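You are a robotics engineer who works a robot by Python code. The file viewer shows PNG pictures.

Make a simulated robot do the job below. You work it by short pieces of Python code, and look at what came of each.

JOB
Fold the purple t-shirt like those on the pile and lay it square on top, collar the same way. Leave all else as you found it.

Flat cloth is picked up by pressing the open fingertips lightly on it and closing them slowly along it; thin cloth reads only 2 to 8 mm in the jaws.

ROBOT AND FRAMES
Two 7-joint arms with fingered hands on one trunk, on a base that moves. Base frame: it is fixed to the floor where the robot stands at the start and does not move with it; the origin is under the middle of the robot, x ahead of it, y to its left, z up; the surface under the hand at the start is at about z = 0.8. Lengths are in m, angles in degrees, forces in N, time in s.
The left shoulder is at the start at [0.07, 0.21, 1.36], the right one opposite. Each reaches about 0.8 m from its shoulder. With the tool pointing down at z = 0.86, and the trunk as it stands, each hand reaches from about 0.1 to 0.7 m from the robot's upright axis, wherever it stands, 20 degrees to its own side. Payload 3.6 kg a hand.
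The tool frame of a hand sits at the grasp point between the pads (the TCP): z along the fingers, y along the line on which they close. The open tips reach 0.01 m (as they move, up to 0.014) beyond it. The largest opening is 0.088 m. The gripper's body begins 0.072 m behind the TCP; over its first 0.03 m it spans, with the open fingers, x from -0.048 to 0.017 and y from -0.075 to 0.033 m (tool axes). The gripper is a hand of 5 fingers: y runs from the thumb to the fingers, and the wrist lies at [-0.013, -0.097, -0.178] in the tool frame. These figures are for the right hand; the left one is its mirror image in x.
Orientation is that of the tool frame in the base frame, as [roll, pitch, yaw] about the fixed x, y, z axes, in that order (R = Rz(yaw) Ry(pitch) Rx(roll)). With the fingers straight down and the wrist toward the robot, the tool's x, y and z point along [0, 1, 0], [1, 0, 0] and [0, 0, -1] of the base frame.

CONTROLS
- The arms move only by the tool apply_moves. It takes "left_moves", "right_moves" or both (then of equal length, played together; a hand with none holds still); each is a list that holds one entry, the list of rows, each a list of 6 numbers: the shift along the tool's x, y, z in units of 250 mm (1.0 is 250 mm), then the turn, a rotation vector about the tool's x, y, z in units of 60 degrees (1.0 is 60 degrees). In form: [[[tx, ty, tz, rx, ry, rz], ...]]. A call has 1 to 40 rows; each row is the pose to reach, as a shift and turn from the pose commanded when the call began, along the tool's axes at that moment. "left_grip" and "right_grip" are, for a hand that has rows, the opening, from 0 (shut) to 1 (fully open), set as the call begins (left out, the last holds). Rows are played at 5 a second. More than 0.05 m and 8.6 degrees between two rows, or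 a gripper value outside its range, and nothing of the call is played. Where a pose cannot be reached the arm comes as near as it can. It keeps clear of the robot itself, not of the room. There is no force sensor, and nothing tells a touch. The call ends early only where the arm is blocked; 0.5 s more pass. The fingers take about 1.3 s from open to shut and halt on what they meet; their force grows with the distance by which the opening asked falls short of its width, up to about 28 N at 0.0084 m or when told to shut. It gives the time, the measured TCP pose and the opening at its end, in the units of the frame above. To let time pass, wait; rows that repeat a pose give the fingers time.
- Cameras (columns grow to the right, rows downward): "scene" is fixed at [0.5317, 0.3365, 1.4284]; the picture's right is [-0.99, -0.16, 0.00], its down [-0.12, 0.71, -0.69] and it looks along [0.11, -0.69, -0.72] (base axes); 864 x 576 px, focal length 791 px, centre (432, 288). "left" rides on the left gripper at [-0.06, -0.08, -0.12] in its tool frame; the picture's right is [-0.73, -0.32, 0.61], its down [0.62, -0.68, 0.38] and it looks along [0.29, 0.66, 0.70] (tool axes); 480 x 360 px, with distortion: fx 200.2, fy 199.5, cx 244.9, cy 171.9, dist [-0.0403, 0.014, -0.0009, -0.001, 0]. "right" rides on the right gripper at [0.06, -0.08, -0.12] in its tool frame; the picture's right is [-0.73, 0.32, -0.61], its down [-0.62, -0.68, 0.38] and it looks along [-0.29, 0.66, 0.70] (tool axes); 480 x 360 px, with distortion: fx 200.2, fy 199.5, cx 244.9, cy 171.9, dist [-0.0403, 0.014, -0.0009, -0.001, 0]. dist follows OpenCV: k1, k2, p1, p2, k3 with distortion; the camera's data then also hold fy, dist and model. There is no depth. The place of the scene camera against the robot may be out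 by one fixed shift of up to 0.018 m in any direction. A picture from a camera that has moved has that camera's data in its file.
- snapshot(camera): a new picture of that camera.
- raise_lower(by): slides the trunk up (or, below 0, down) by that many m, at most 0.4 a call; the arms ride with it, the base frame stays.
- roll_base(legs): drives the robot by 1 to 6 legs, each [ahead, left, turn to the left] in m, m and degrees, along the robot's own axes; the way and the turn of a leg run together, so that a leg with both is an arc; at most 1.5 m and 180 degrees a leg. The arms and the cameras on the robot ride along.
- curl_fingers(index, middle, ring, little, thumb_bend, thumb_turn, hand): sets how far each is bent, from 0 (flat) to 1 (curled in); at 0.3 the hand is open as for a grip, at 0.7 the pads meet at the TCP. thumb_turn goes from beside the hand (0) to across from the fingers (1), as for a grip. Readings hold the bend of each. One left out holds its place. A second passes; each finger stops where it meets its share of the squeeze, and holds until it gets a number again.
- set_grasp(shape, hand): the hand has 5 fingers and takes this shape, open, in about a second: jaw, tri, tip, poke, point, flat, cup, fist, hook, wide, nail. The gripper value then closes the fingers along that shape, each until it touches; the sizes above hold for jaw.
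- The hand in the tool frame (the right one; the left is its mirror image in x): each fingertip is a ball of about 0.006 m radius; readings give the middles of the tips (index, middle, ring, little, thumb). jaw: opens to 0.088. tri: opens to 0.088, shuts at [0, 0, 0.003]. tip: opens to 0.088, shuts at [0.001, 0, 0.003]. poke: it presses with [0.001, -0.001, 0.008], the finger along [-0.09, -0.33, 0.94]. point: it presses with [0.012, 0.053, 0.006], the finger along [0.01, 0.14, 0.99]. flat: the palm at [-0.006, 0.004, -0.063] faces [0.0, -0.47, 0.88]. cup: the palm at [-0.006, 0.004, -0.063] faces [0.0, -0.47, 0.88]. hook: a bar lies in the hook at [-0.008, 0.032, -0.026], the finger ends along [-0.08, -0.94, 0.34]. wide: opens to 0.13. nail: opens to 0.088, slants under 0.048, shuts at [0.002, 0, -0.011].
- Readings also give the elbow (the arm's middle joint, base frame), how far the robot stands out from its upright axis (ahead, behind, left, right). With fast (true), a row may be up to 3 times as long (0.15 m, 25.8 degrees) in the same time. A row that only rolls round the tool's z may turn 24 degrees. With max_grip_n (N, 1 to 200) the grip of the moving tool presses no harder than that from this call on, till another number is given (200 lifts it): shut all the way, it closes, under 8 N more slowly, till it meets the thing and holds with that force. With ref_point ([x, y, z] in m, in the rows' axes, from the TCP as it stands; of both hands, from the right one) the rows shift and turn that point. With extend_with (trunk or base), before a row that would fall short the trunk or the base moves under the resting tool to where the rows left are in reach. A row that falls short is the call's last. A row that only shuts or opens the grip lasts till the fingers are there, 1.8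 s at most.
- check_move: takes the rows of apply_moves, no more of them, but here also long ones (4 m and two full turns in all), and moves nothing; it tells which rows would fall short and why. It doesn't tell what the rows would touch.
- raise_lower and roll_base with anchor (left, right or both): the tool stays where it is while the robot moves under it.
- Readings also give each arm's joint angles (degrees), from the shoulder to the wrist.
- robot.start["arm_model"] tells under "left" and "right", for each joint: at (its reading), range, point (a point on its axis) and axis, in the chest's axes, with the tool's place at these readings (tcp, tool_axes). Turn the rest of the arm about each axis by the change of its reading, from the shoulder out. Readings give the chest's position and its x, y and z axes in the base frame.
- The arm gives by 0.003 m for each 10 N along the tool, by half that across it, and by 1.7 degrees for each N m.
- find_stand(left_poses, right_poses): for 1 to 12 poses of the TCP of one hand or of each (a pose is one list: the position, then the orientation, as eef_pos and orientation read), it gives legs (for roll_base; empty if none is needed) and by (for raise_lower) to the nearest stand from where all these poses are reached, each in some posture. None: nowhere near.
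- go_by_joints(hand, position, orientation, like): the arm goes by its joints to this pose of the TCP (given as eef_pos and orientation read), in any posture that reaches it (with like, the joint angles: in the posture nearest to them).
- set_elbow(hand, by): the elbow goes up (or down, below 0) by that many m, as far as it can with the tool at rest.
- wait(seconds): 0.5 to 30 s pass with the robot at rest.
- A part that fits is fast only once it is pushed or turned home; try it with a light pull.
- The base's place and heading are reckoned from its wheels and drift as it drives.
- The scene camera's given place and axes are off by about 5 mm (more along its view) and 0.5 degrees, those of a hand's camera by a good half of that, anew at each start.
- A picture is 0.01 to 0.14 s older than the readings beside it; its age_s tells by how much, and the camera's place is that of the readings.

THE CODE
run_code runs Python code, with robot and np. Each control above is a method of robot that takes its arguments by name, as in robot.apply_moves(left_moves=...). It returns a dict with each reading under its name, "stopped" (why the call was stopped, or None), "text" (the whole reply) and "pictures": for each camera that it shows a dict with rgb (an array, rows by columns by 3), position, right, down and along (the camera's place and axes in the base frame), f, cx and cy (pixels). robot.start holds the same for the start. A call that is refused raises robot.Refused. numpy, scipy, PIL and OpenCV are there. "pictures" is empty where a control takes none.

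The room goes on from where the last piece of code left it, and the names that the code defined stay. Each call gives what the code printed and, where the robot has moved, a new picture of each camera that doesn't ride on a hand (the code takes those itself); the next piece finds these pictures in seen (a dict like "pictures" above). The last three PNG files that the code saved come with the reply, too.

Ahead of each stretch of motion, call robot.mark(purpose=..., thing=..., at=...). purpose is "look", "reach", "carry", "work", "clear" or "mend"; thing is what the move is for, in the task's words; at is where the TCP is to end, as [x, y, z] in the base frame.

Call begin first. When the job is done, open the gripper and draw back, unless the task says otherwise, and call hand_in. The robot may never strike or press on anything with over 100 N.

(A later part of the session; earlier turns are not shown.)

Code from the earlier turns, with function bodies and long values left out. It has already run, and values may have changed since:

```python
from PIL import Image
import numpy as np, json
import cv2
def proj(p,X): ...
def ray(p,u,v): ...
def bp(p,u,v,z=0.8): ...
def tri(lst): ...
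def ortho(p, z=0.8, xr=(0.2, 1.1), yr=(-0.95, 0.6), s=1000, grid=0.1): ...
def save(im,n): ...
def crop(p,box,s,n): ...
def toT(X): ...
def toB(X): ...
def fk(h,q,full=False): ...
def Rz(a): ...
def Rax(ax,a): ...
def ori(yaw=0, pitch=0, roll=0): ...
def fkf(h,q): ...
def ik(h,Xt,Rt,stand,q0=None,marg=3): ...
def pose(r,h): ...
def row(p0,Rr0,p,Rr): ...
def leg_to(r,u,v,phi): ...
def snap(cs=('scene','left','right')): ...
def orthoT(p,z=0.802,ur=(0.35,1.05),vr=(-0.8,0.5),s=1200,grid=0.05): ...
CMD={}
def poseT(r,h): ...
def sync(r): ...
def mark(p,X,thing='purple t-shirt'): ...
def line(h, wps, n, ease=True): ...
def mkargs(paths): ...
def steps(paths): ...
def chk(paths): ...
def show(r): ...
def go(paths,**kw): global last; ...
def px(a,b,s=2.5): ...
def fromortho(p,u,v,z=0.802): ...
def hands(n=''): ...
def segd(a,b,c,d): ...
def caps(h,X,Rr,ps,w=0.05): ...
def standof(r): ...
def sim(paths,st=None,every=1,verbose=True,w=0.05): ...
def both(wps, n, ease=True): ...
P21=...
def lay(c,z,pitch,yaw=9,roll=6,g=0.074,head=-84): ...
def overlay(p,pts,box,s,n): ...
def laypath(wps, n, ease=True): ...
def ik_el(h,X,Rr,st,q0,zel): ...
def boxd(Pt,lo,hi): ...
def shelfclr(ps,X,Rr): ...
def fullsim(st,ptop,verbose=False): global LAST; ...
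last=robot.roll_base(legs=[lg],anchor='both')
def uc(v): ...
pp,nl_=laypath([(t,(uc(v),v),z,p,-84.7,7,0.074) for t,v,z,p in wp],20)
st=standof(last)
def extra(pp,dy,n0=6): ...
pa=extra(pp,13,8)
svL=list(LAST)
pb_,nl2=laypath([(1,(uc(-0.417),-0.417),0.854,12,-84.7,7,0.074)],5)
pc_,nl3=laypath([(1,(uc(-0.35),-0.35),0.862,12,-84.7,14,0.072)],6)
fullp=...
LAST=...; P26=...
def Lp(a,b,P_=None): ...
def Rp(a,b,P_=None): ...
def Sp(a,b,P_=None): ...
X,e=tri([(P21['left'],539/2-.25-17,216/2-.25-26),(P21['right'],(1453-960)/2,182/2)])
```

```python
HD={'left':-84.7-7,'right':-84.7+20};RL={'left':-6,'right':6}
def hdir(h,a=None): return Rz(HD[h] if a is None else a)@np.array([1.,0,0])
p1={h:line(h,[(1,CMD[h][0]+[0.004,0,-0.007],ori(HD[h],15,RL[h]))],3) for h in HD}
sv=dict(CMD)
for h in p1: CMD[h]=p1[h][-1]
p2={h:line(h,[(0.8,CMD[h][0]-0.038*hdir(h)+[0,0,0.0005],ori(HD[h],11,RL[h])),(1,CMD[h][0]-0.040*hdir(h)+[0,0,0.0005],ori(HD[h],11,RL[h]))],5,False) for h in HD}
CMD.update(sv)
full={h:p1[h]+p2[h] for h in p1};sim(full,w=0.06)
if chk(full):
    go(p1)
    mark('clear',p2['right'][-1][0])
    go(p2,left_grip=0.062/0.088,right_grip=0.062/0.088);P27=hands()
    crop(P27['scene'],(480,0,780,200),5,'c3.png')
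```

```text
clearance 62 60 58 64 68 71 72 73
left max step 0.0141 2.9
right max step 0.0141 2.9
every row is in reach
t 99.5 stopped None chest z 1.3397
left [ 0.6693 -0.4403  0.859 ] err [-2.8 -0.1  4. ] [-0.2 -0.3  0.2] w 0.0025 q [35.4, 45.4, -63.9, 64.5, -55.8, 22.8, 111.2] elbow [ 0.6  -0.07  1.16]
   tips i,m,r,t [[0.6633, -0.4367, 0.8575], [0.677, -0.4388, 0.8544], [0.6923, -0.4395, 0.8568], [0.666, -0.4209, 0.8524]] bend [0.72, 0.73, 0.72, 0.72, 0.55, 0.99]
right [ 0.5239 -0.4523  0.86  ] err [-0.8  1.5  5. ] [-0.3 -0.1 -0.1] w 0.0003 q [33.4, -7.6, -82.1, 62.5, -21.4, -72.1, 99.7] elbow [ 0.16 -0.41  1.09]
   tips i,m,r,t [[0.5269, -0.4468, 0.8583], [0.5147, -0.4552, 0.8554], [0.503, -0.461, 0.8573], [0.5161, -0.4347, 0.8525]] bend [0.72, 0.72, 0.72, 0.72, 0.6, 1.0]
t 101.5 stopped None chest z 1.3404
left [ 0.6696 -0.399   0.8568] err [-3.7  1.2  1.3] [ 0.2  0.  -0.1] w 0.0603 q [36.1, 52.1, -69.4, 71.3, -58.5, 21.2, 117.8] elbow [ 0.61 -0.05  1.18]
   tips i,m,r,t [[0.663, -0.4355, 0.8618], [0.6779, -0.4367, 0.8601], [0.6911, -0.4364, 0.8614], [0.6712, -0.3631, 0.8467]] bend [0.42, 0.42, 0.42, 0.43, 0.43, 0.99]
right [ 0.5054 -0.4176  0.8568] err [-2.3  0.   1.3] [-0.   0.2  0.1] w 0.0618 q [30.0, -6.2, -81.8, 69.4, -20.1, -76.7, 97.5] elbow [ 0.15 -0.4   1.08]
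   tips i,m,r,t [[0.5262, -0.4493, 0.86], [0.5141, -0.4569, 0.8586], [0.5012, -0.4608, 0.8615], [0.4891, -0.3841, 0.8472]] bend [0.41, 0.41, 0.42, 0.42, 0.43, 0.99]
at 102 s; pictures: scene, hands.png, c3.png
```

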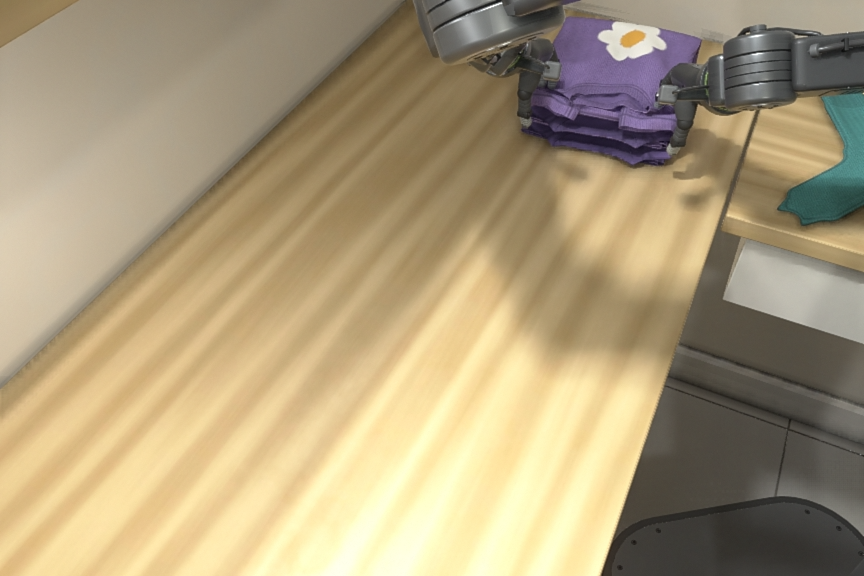

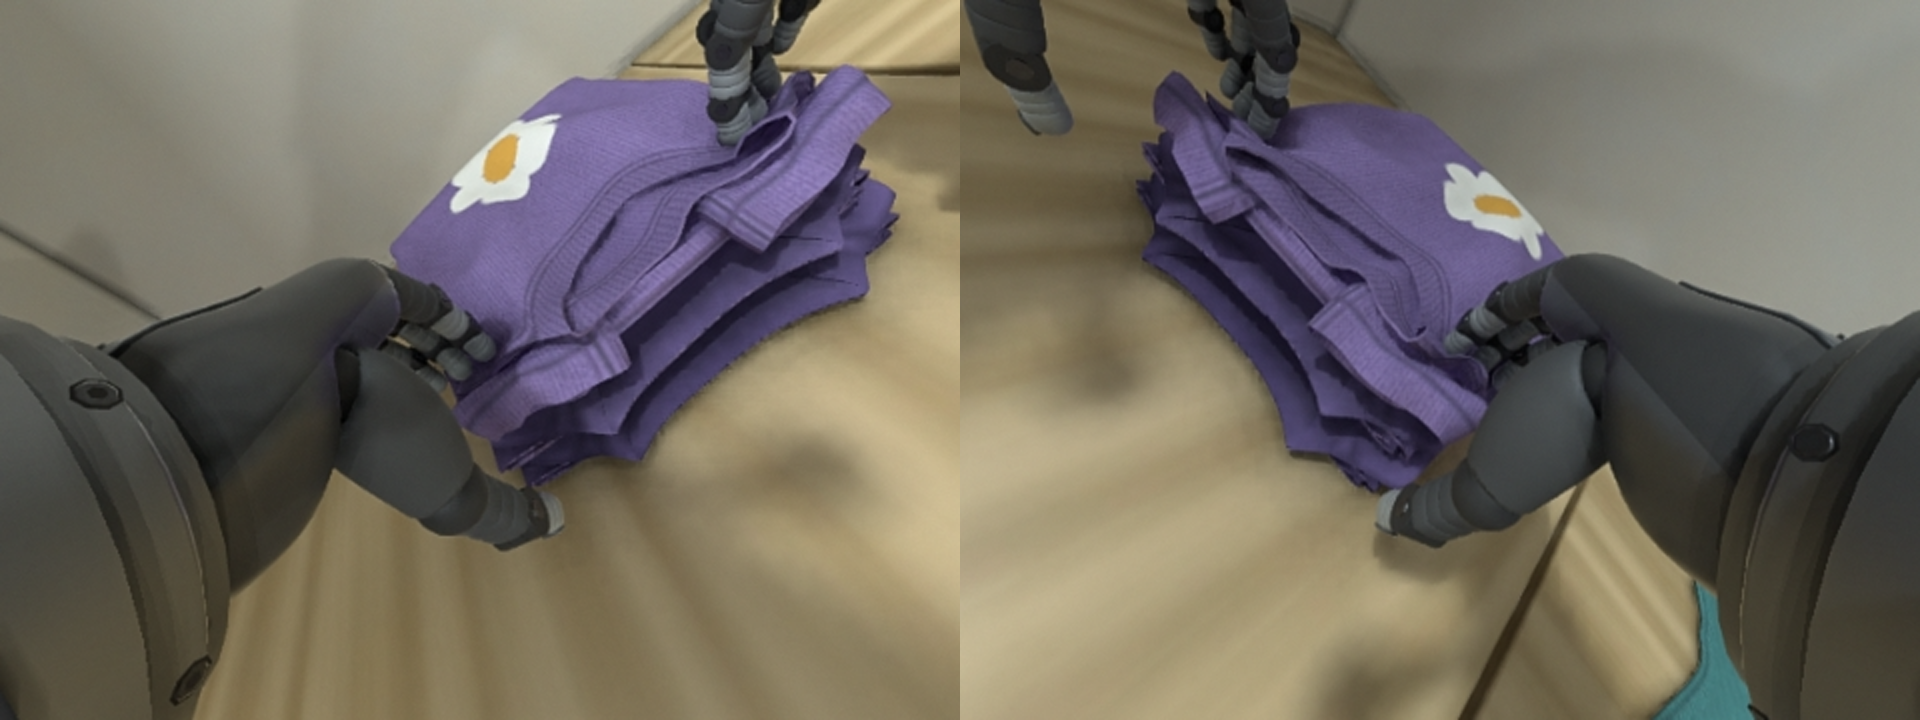

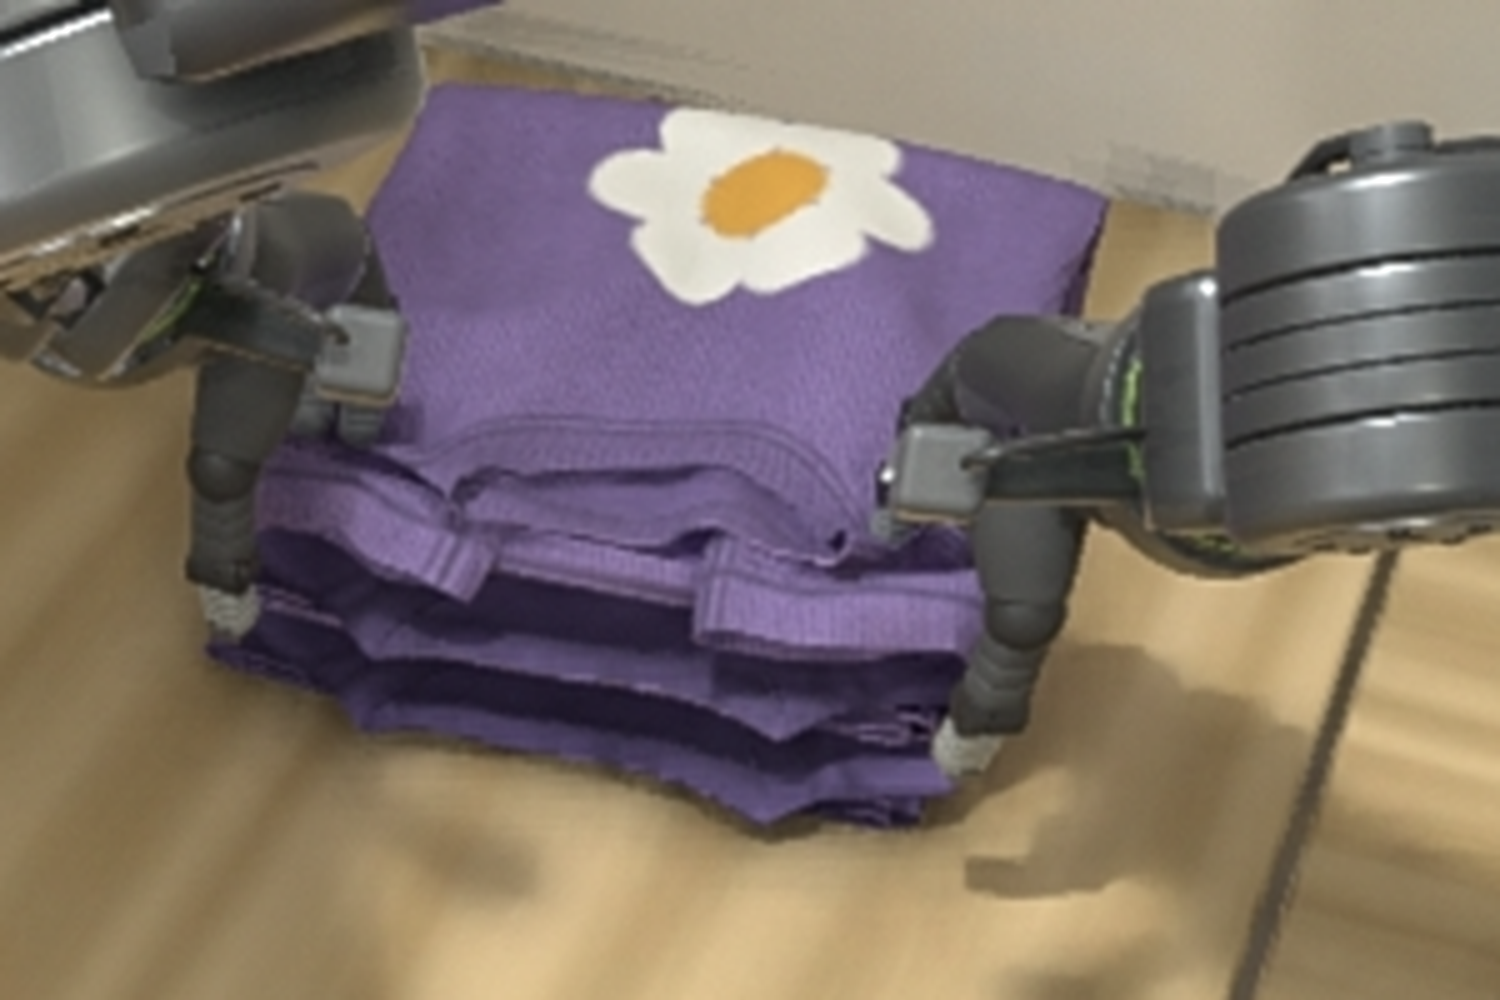

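```python
def cropb(p,box,s,n,g=1.5):
    im=Image.fromarray(p['rgb']).crop(box);im=np.array(im.resize((im.width*s,im.height*s),Image.LANCZOS));save(np.clip(255*(im/255.)**0.75*1.1,0,255).astype(np.uint8),n)
cropb(P27['left'],(190,20,460,260),5,'c1.png');cropb(P27['right'],(70,20,310,260),5,'c2.png')
for n,l in {'flapL corner':[Lp(626,375,P27),Rp(1215,222,P27)],'flapR corner':[Lp(763,250,P27),Rp(1309,324,P27)],'tipL':[Lp(568,308,P27),Rp(1228,148,P27)],'tipR':[Lp(792,118,P27),Rp(1415,338,P27)],'flower':[Lp(501,160,P27),Rp(1497,205,P27)]}.items():
    X,e=tri(l);print(n,toT(X).round(4),e)
```

```text
flapL corner [ 0.6246 -0.3953  0.8426] [np.float64(0.0014), np.float64(0.0014)]
flapR corner [ 0.5636 -0.3966  0.8521] [np.float64(0.0006), np.float64(0.0006)]
tipL [ 0.6265 -0.3956  0.8793] [np.float64(0.003), np.float64(0.003)]
tipR [ 0.5344 -0.4117  0.8763] [np.float64(0.0003), np.float64(0.0003)]
flower [ 0.6003 -0.5735  0.875 ] [np.float64(0.0006), np.float64(0.0006)]
at 102 s; pictures: c1.png, c2.png
```

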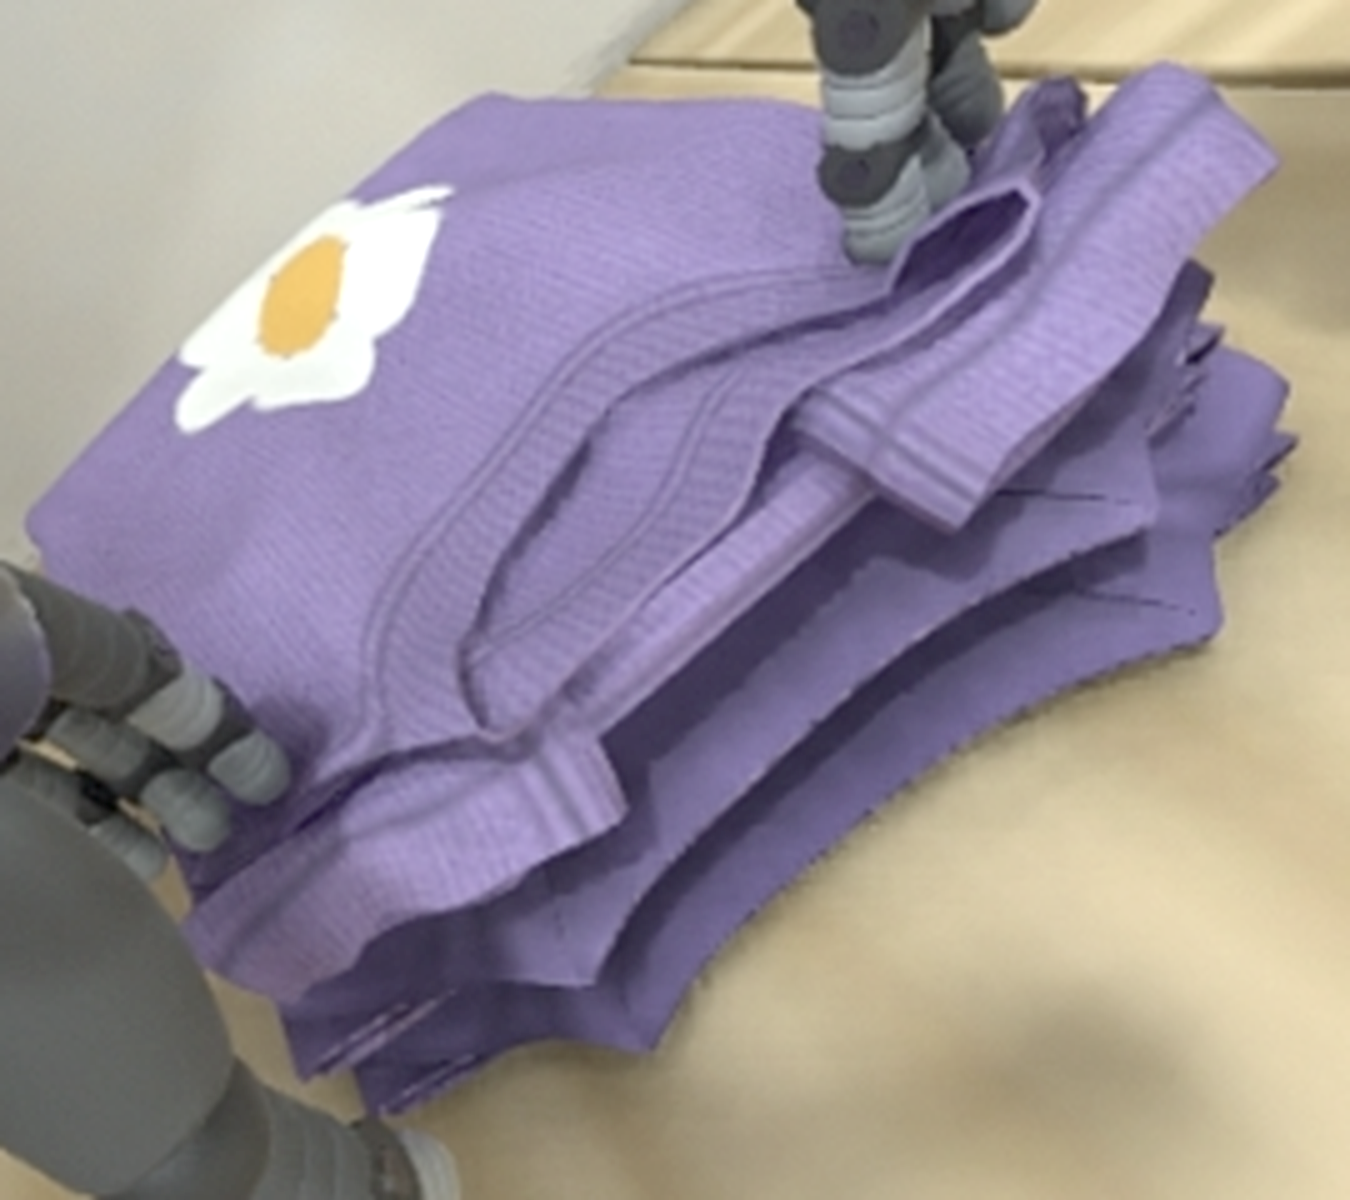

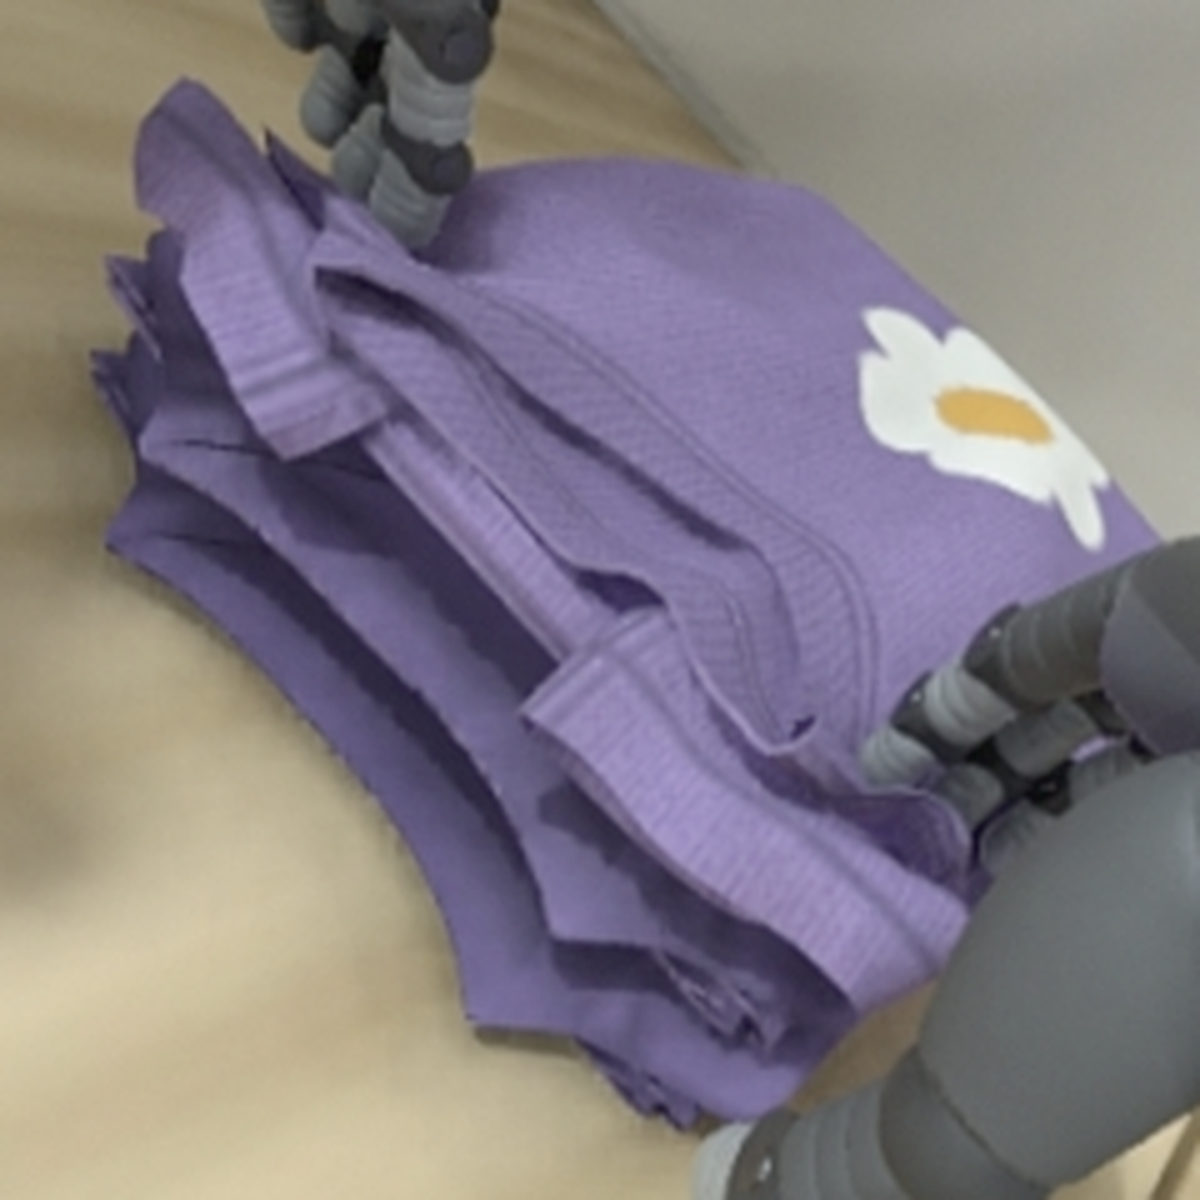

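```python
p3={h:line(h,[(1,CMD[h][0]+[0,0,0.030]+0.003*-hdir(h),ori(HD[h],12,RL[h]))],5) for h in HD}
if chk(p3):
    mark('clear',p3['right'][-1][0])
    go(p3);P28=hands()
    crop(P28['scene'],(480,0,780,200),5,'c3.png')
```

```text
left max step 0.0075 0.2
right max step 0.0075 0.2
every row is in reach
t 103.3 stopped None chest z 1.3402
left [ 0.6697 -0.3958  0.8861] err [-3.7  1.4  0.6] [-0.   0.  -0.1] w 0.0603 q [38.5, 57.0, -71.8, 78.5, -60.1, 19.4, 123.1] elbow [ 0.62 -0.03  1.2 ]
   tips i,m,r,t [[0.6631, -0.4322, 0.8918], [0.678, -0.4334, 0.8902], [0.6912, -0.433, 0.8915], [0.6714, -0.3601, 0.8752]] bend [0.42, 0.42, 0.42, 0.43, 0.43, 0.99]
right [ 0.5039 -0.4136  0.8871] err [-2.4  1.4  1.6] [ 0.3 -0.1  0.2] w 0.0611 q [28.2, -5.0, -78.3, 76.8, -22.4, -81.0, 92.7] elbow [ 0.14 -0.4   1.08]
   tips i,m,r,t [[0.5248, -0.4452, 0.8909], [0.5122, -0.451, 0.8905], [0.4998, -0.4567, 0.8921], [0.4877, -0.3802, 0.877]] bend [0.42, 0.42, 0.42, 0.42, 0.43, 0.99]
at 103 s; pictures: scene, hands.png, c3.png
```

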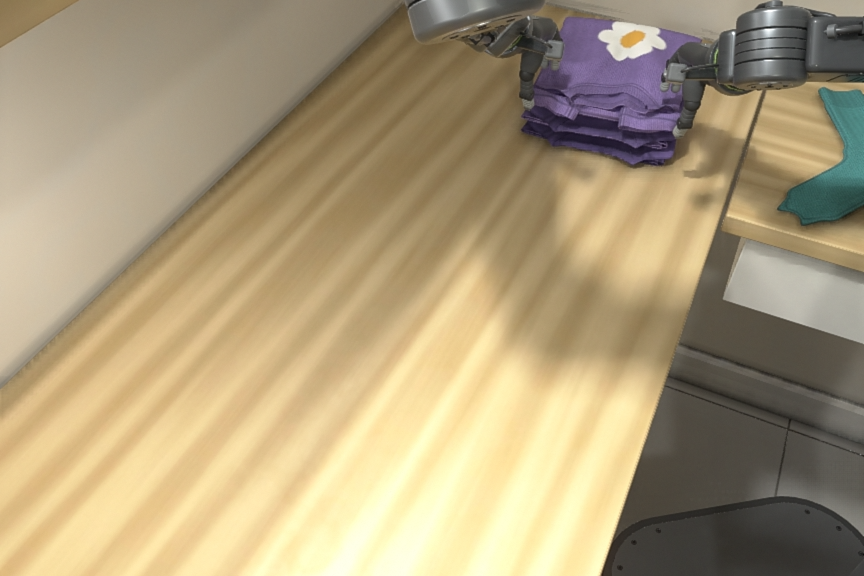

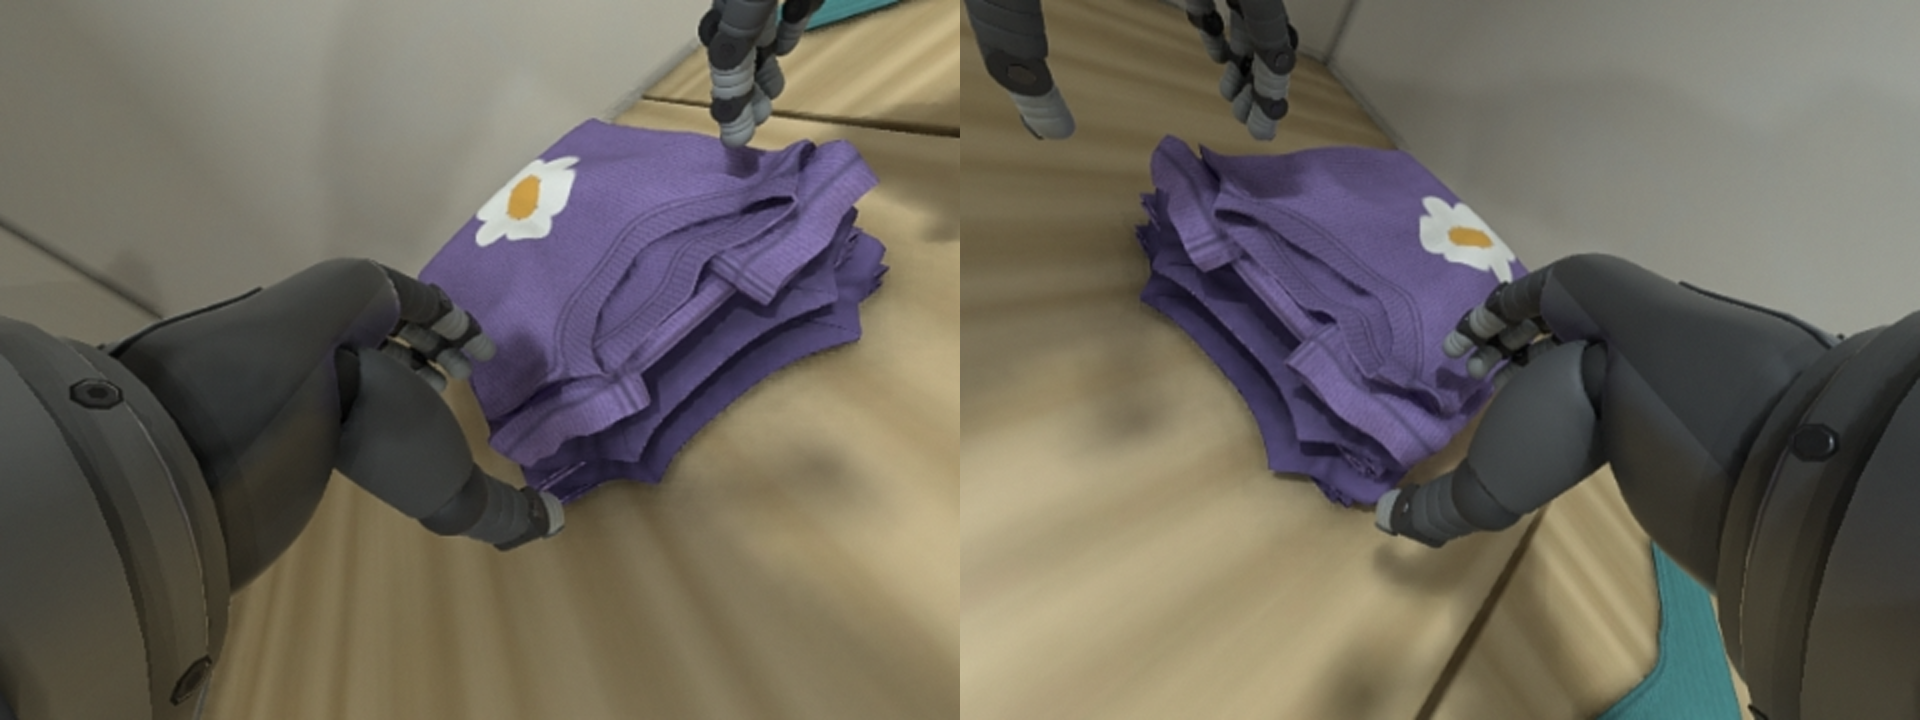

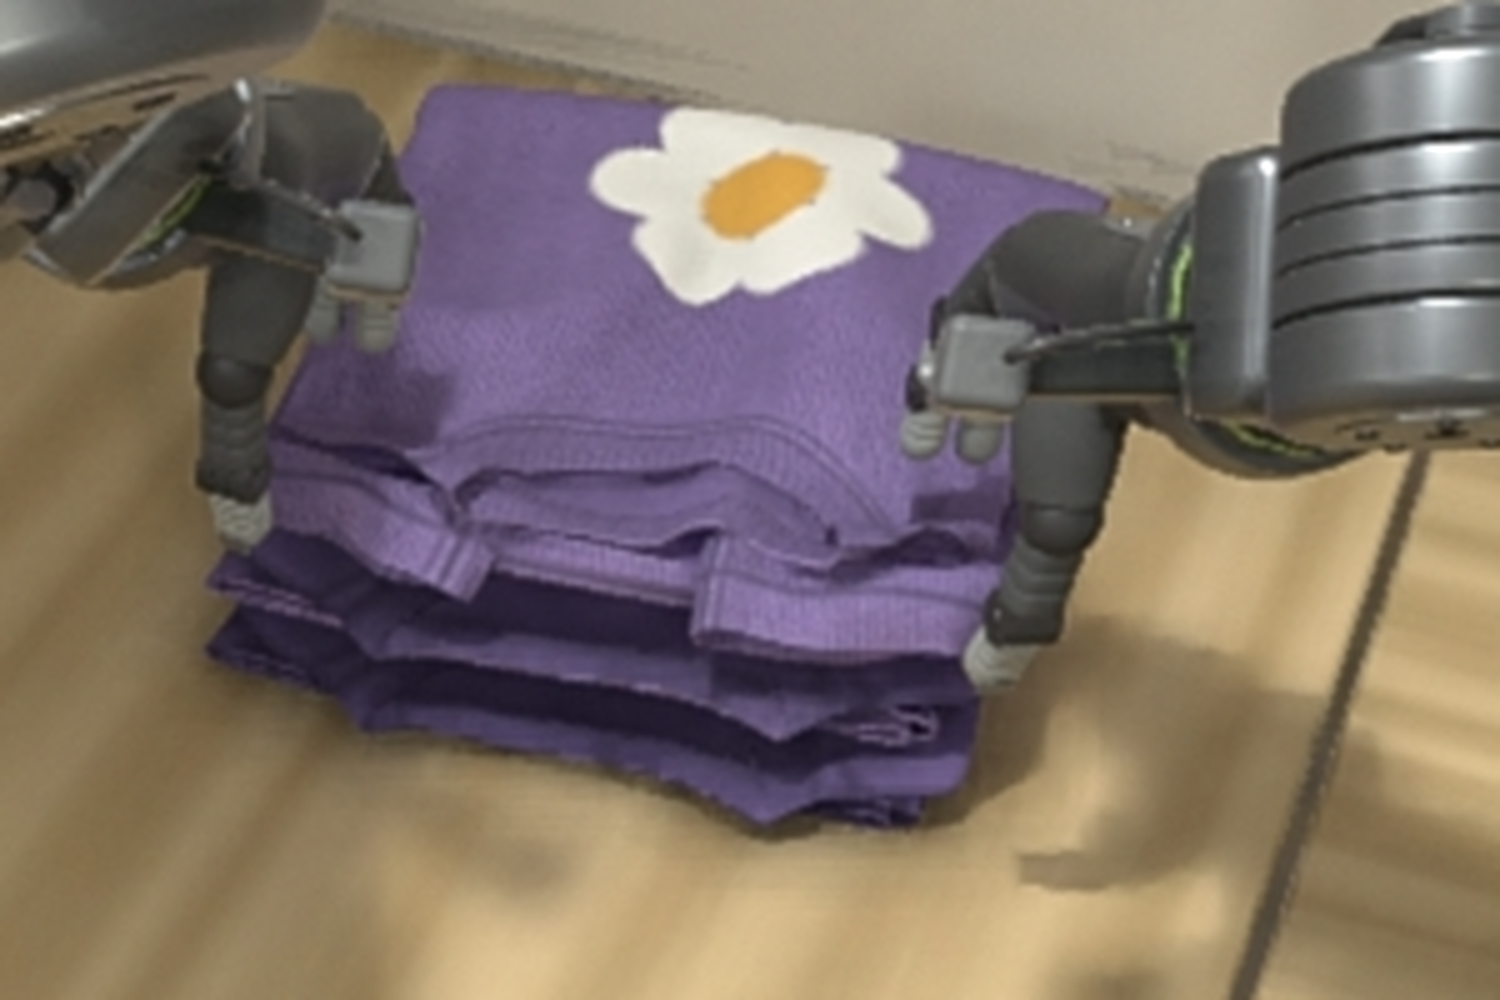

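```python
def gray(im): return cv2.cvtColor(im,cv2.COLOR_RGB2GRAY).astype(np.float32)
def ncc(a,b,k):
    f=lambda x:cv2.GaussianBlur(x,(0,0),k)
    a=a-cv2.GaussianBlur(a,(0,0),5);b=b-cv2.GaussianBlur(b,(0,0),5)
    return f(a*b)/np.sqrt((f(a*a)+0.3)*(f(b*b)+0.3))
ur,vr=(0.47,0.73),(-0.67,-0.35)
zs=np.arange(0.82,0.90,0.001);sc=[]
for z in zs:
    a=gray(orthoT(P28['left'],z,ur,vr,1500,0));b=gray(orthoT(P28['right'],z,ur,vr,1500,0));sc.append(ncc(a,b,9))
sc=np.array(sc);H=zs[sc.argmax(0)];Q=sc.max(0)
print('v   ',' '.join(f'{v:6.2f}' for v in np.arange(-0.39,-0.65,-0.02)))
for u in np.arange(0.70,0.48,-0.02):
    print(f'{u:.2f}',' '.join((f'{(H[int((ur[1]-u)*1500),int((vr[1]-v)*1500)]-0.8)*1000:6.0f}' if Q[int((ur[1]-u)*1500),int((vr[1]-v)*1500)]>0.45 else '     .') for v in np.arange(-0.39,-0.65,-0.02)))
for n,l in {'far fold':[Rp(1405,150,P28),Sp(432,86,P28)],'far fold L':[Lp(418,274,P28),Sp(432,86,P28)],'near fold':[Lp(591,119,P28),Sp(1106,203,P27)],'hem far':[Lp(490,440,P28),Rp(1168,135,P28)],'hem near':[Lp(879,180,P28),Rp(1410,465,P28)],
            'hem mid':[Lp(690,325,P28),Sp(600,585,P28)],'flower':[Lp(524,198,P28),Rp(1469,236,P28),Sp(763,195,P28)]}.items():
    X,e=tri(l);print(n,toT(X).round(4),e)
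def brighten(im): return np.clip(255*(im/255.)**0.75*1.1,0,255).astype(np.uint8)
ims=[]
for c in ('scene','left','right'):
    im=brighten(orthoT(P28[c],0.87,(0.45,0.75),(-0.68,-0.34),1800,0.02))
    poly=np.array([[0.708,-0.62],[0.522,-0.636],[0.495,-0.421],[0.536,-0.398],[0.638,-0.385],[0.687,-0.407]])
    cv2.polylines(im,[np.int32(np.c_[(-0.34-poly[:,1])*1800,(0.75-poly[:,0])*1800])],True,(255,255,0),1);ims.append(im)
save(np.hstack(ims),'o3.png')
cropb(P28['left'],(200,40,460,260),5,'c1.png');cropb(P28['right'],(70,50,310,260),5,'c2.png')
```

```text
v     -0.39  -0.41  -0.43  -0.45  -0.47  -0.49  -0.51  -0.53  -0.55  -0.57  -0.59  -0.61  -0.63
0.70      .      .      .      .     77      .     62      .      .     74      .      .      .
0.68      .      .      .      .      .      .      .      .     79      .      .      .      .
0.66      .      .      .     80      .      .      .      .      .     73     71      .      .
0.64     23      .      .      .      .      .      .     74      .     73     78     76      .
0.62      .      .      .     54      .     44     71     75     72     71     69      .      .
0.60      .      .      .     49     48      .      .      .      .     55      .      .      .
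0.58      .      .      .      .      .      .      .      .     76     81      .      .      .
0.56     44      .      .     70      .      .      .      .      .      .     79      .      .
0.54     38     29     20      .      .      .      .      .      .     75      .      .      .
0.52      .     46      .      .      .      .      .     95      .     66      .      .      .
0.50      .      .     82     82     57      .      .     84     58      .      .      .      .
far fold [ 0.7011 -0.5945  0.874 ] [np.float64(0.001), np.float64(0.001)]
far fold L [ 0.6987 -0.5874  0.8787] [np.float64(0.0002), np.float64(0.0002)]
near fold [ 0.5123 -0.6364  0.8639] [np.float64(0.0027), np.float64(0.0027)]
hem far [ 0.6841 -0.4044  0.87  ] [np.float64(0.0017), np.float64(0.0017)]
hem near [ 0.4979 -0.415   0.8535] [np.float64(0.0), np.float64(0.0)]
hem mid [ 0.5893 -0.4104  0.8497] [np.float64(0.0026), np.float64(0.0026)]
flower [ 0.599  -0.5713  0.8763] [np.float64(0.0015), np.float64(0.0014), np.float64(0.0023)]
at 103 s; pictures: o3.png, c1.png, c2.png
```

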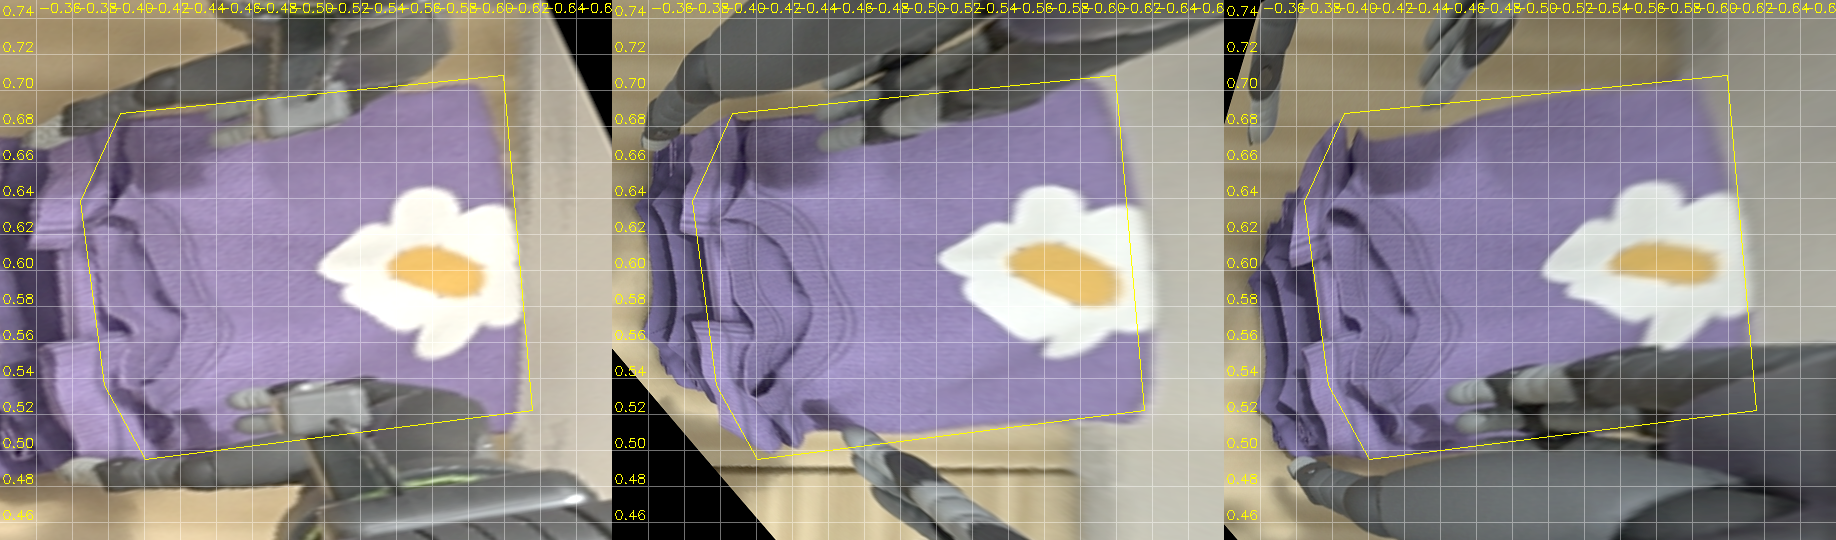

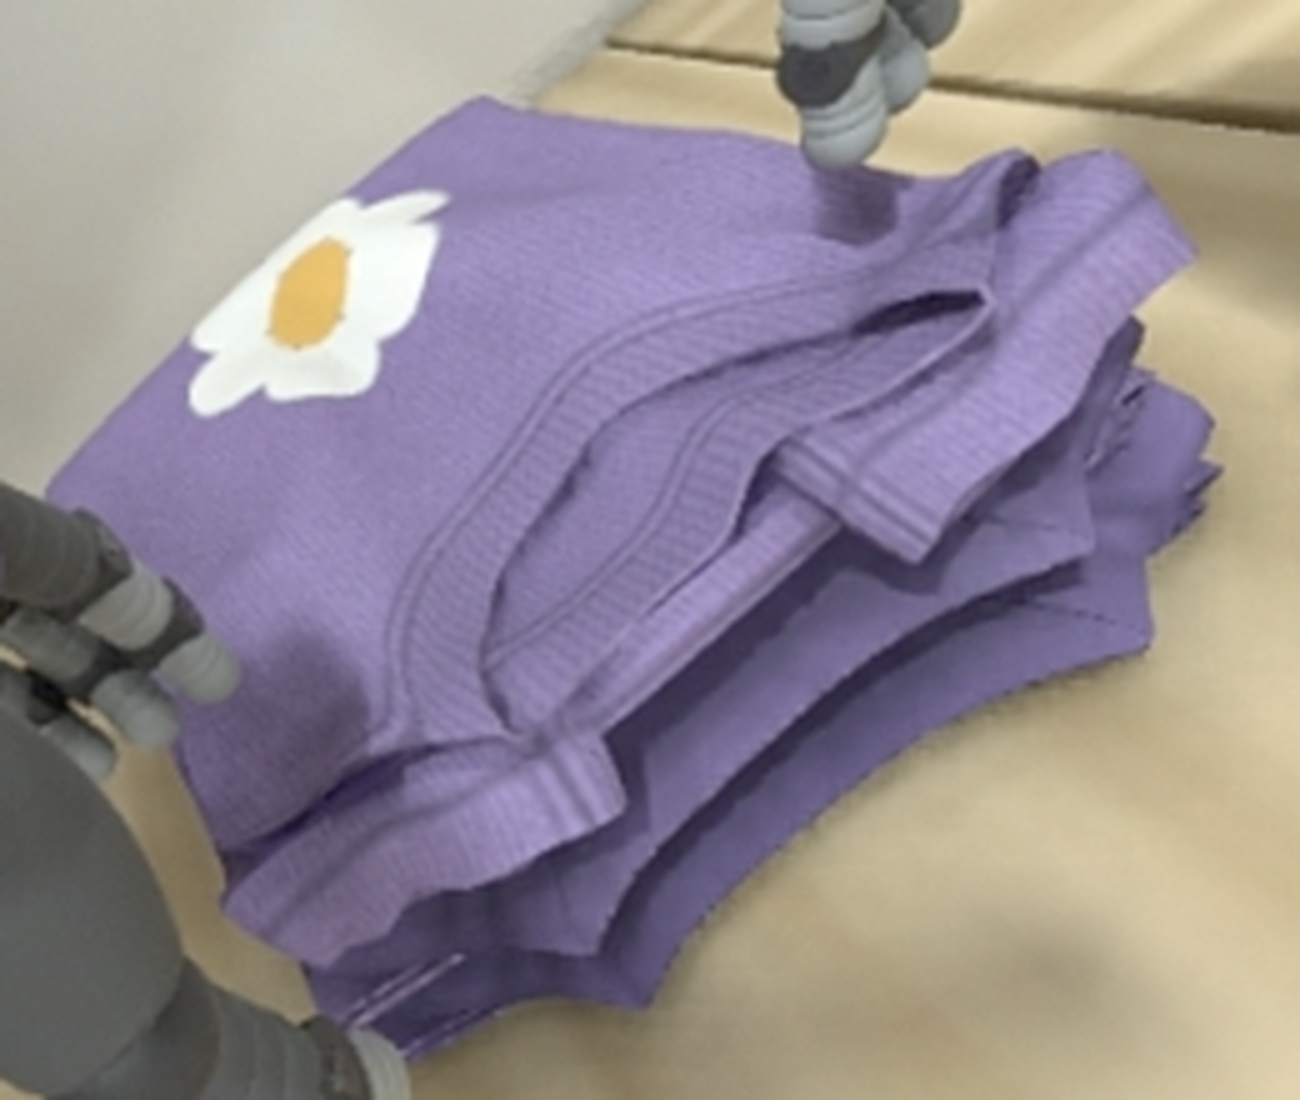

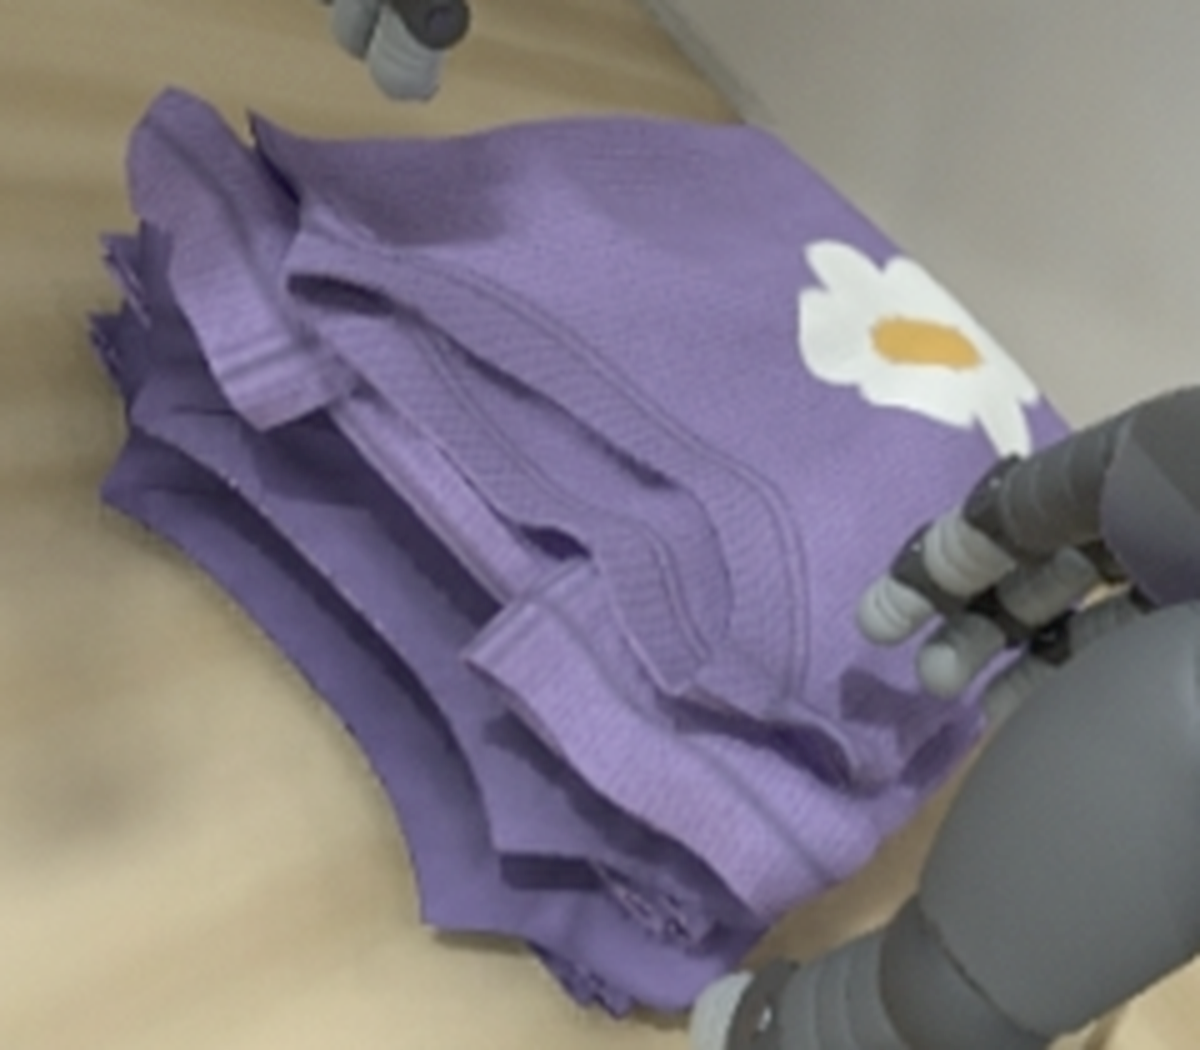

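```python
def Lc(a,b): return (P28['left'],200+a/5-.4,40+b/5-.4)
def Rc(a,b): return (P28['right'],70+a/5-.4,50+b/5-.4)
def epi(p,u,v,q,zs=(0.845,0.855,0.865,0.875)):
    return [(z,toT(bp(p,u,v,z)).round(3)[:2].tolist(),((proj(q,bp(p,u,v,z))+.4-([70,50] if q is P28['right'] else [200,40]))*5).round().tolist()) for z in zs]
for n,a in {'far edge end':Lc(315,965),'far edge 2':Lc(400,912),'far edge 3':Lc(500,880),'far top':Lc(222,908),'far stitch':Lc(300,885),'near edge end':Lc(1197,255),'near edge 2':Lc(1110,345),'near edge 3':Lc(1070,405),'near stitch end':Lc(1150,190)}.items():
    print(n,epi(*a,P28['right']))
cropb(P28['right'],(80,55,150,145),12,'c1.png');cropb(P28['left'],(230,185,340,255),11,'c2.png');cropb(P28['right'],(150,150,270,260),9,'c3.png')
```

```text
far edge end [(0.845, [0.683, -0.404], [157.0, 197.0]), (0.855, [0.679, -0.396], [131.0, 165.0]), (0.865, [0.675, -0.389], [102.0, 129.0]), (0.875, [0.672, -0.381], [68.0, 87.0])]
far edge 2 [(0.845, [0.664, -0.403], [201.0, 265.0]), (0.855, [0.661, -0.396], [175.0, 232.0]), (0.865, [0.659, -0.388], [145.0, 195.0]), (0.875, [0.656, -0.381], [110.0, 152.0])]
far edge 3 [(0.845, [0.645, -0.397], [216.0, 335.0]), (0.855, [0.644, -0.39], [189.0, 301.0]), (0.865, [0.643, -0.383], [157.0, 261.0]), (0.875, [0.642, -0.376], [121.0, 216.0])]
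far top [(0.845, [0.698, -0.429], [247.0, 156.0]), (0.855, [0.693, -0.42], [224.0, 128.0]), (0.865, [0.688, -0.41], [197.0, 96.0]), (0.875, [0.683, -0.401], [166.0, 58.0])]
far stitch [(0.845, [0.68, -0.422], [257.0, 212.0]), (0.855, [0.676, -0.413], [233.0, 182.0]), (0.865, [0.673, -0.404], [205.0, 148.0]), (0.875, [0.669, -0.396], [172.0, 109.0])]
near edge end [(0.845, [0.491, -0.422], [797.0, 943.0]), (0.855, [0.5, -0.413], [765.0, 905.0]), (0.865, [0.509, -0.404], [729.0, 861.0]), (0.875, [0.519, -0.395], [686.0, 810.0])]
near edge 2 [(0.845, [0.512, -0.417], [711.0, 865.0]), (0.855, [0.52, -0.408], [679.0, 827.0]), (0.865, [0.527, -0.4], [643.0, 783.0]), (0.875, [0.535, -0.391], [601.0, 732.0])]
near edge 3 [(0.845, [0.524, -0.411], [648.0, 823.0]), (0.855, [0.531, -0.403], [616.0, 784.0]), (0.865, [0.538, -0.395], [580.0, 739.0]), (0.875, [0.545, -0.387], [538.0, 688.0])]
near stitch end [(0.845, [0.48, -0.441], [889.0, 938.0]), (0.855, [0.49, -0.431], [859.0, 902.0]), (0.865, [0.5, -0.421], [824.0, 861.0]), (0.875, [0.51, -0.41], [784.0, 814.0])]
at 103 s; pictures: c1.png, c2.png, c3.png
```

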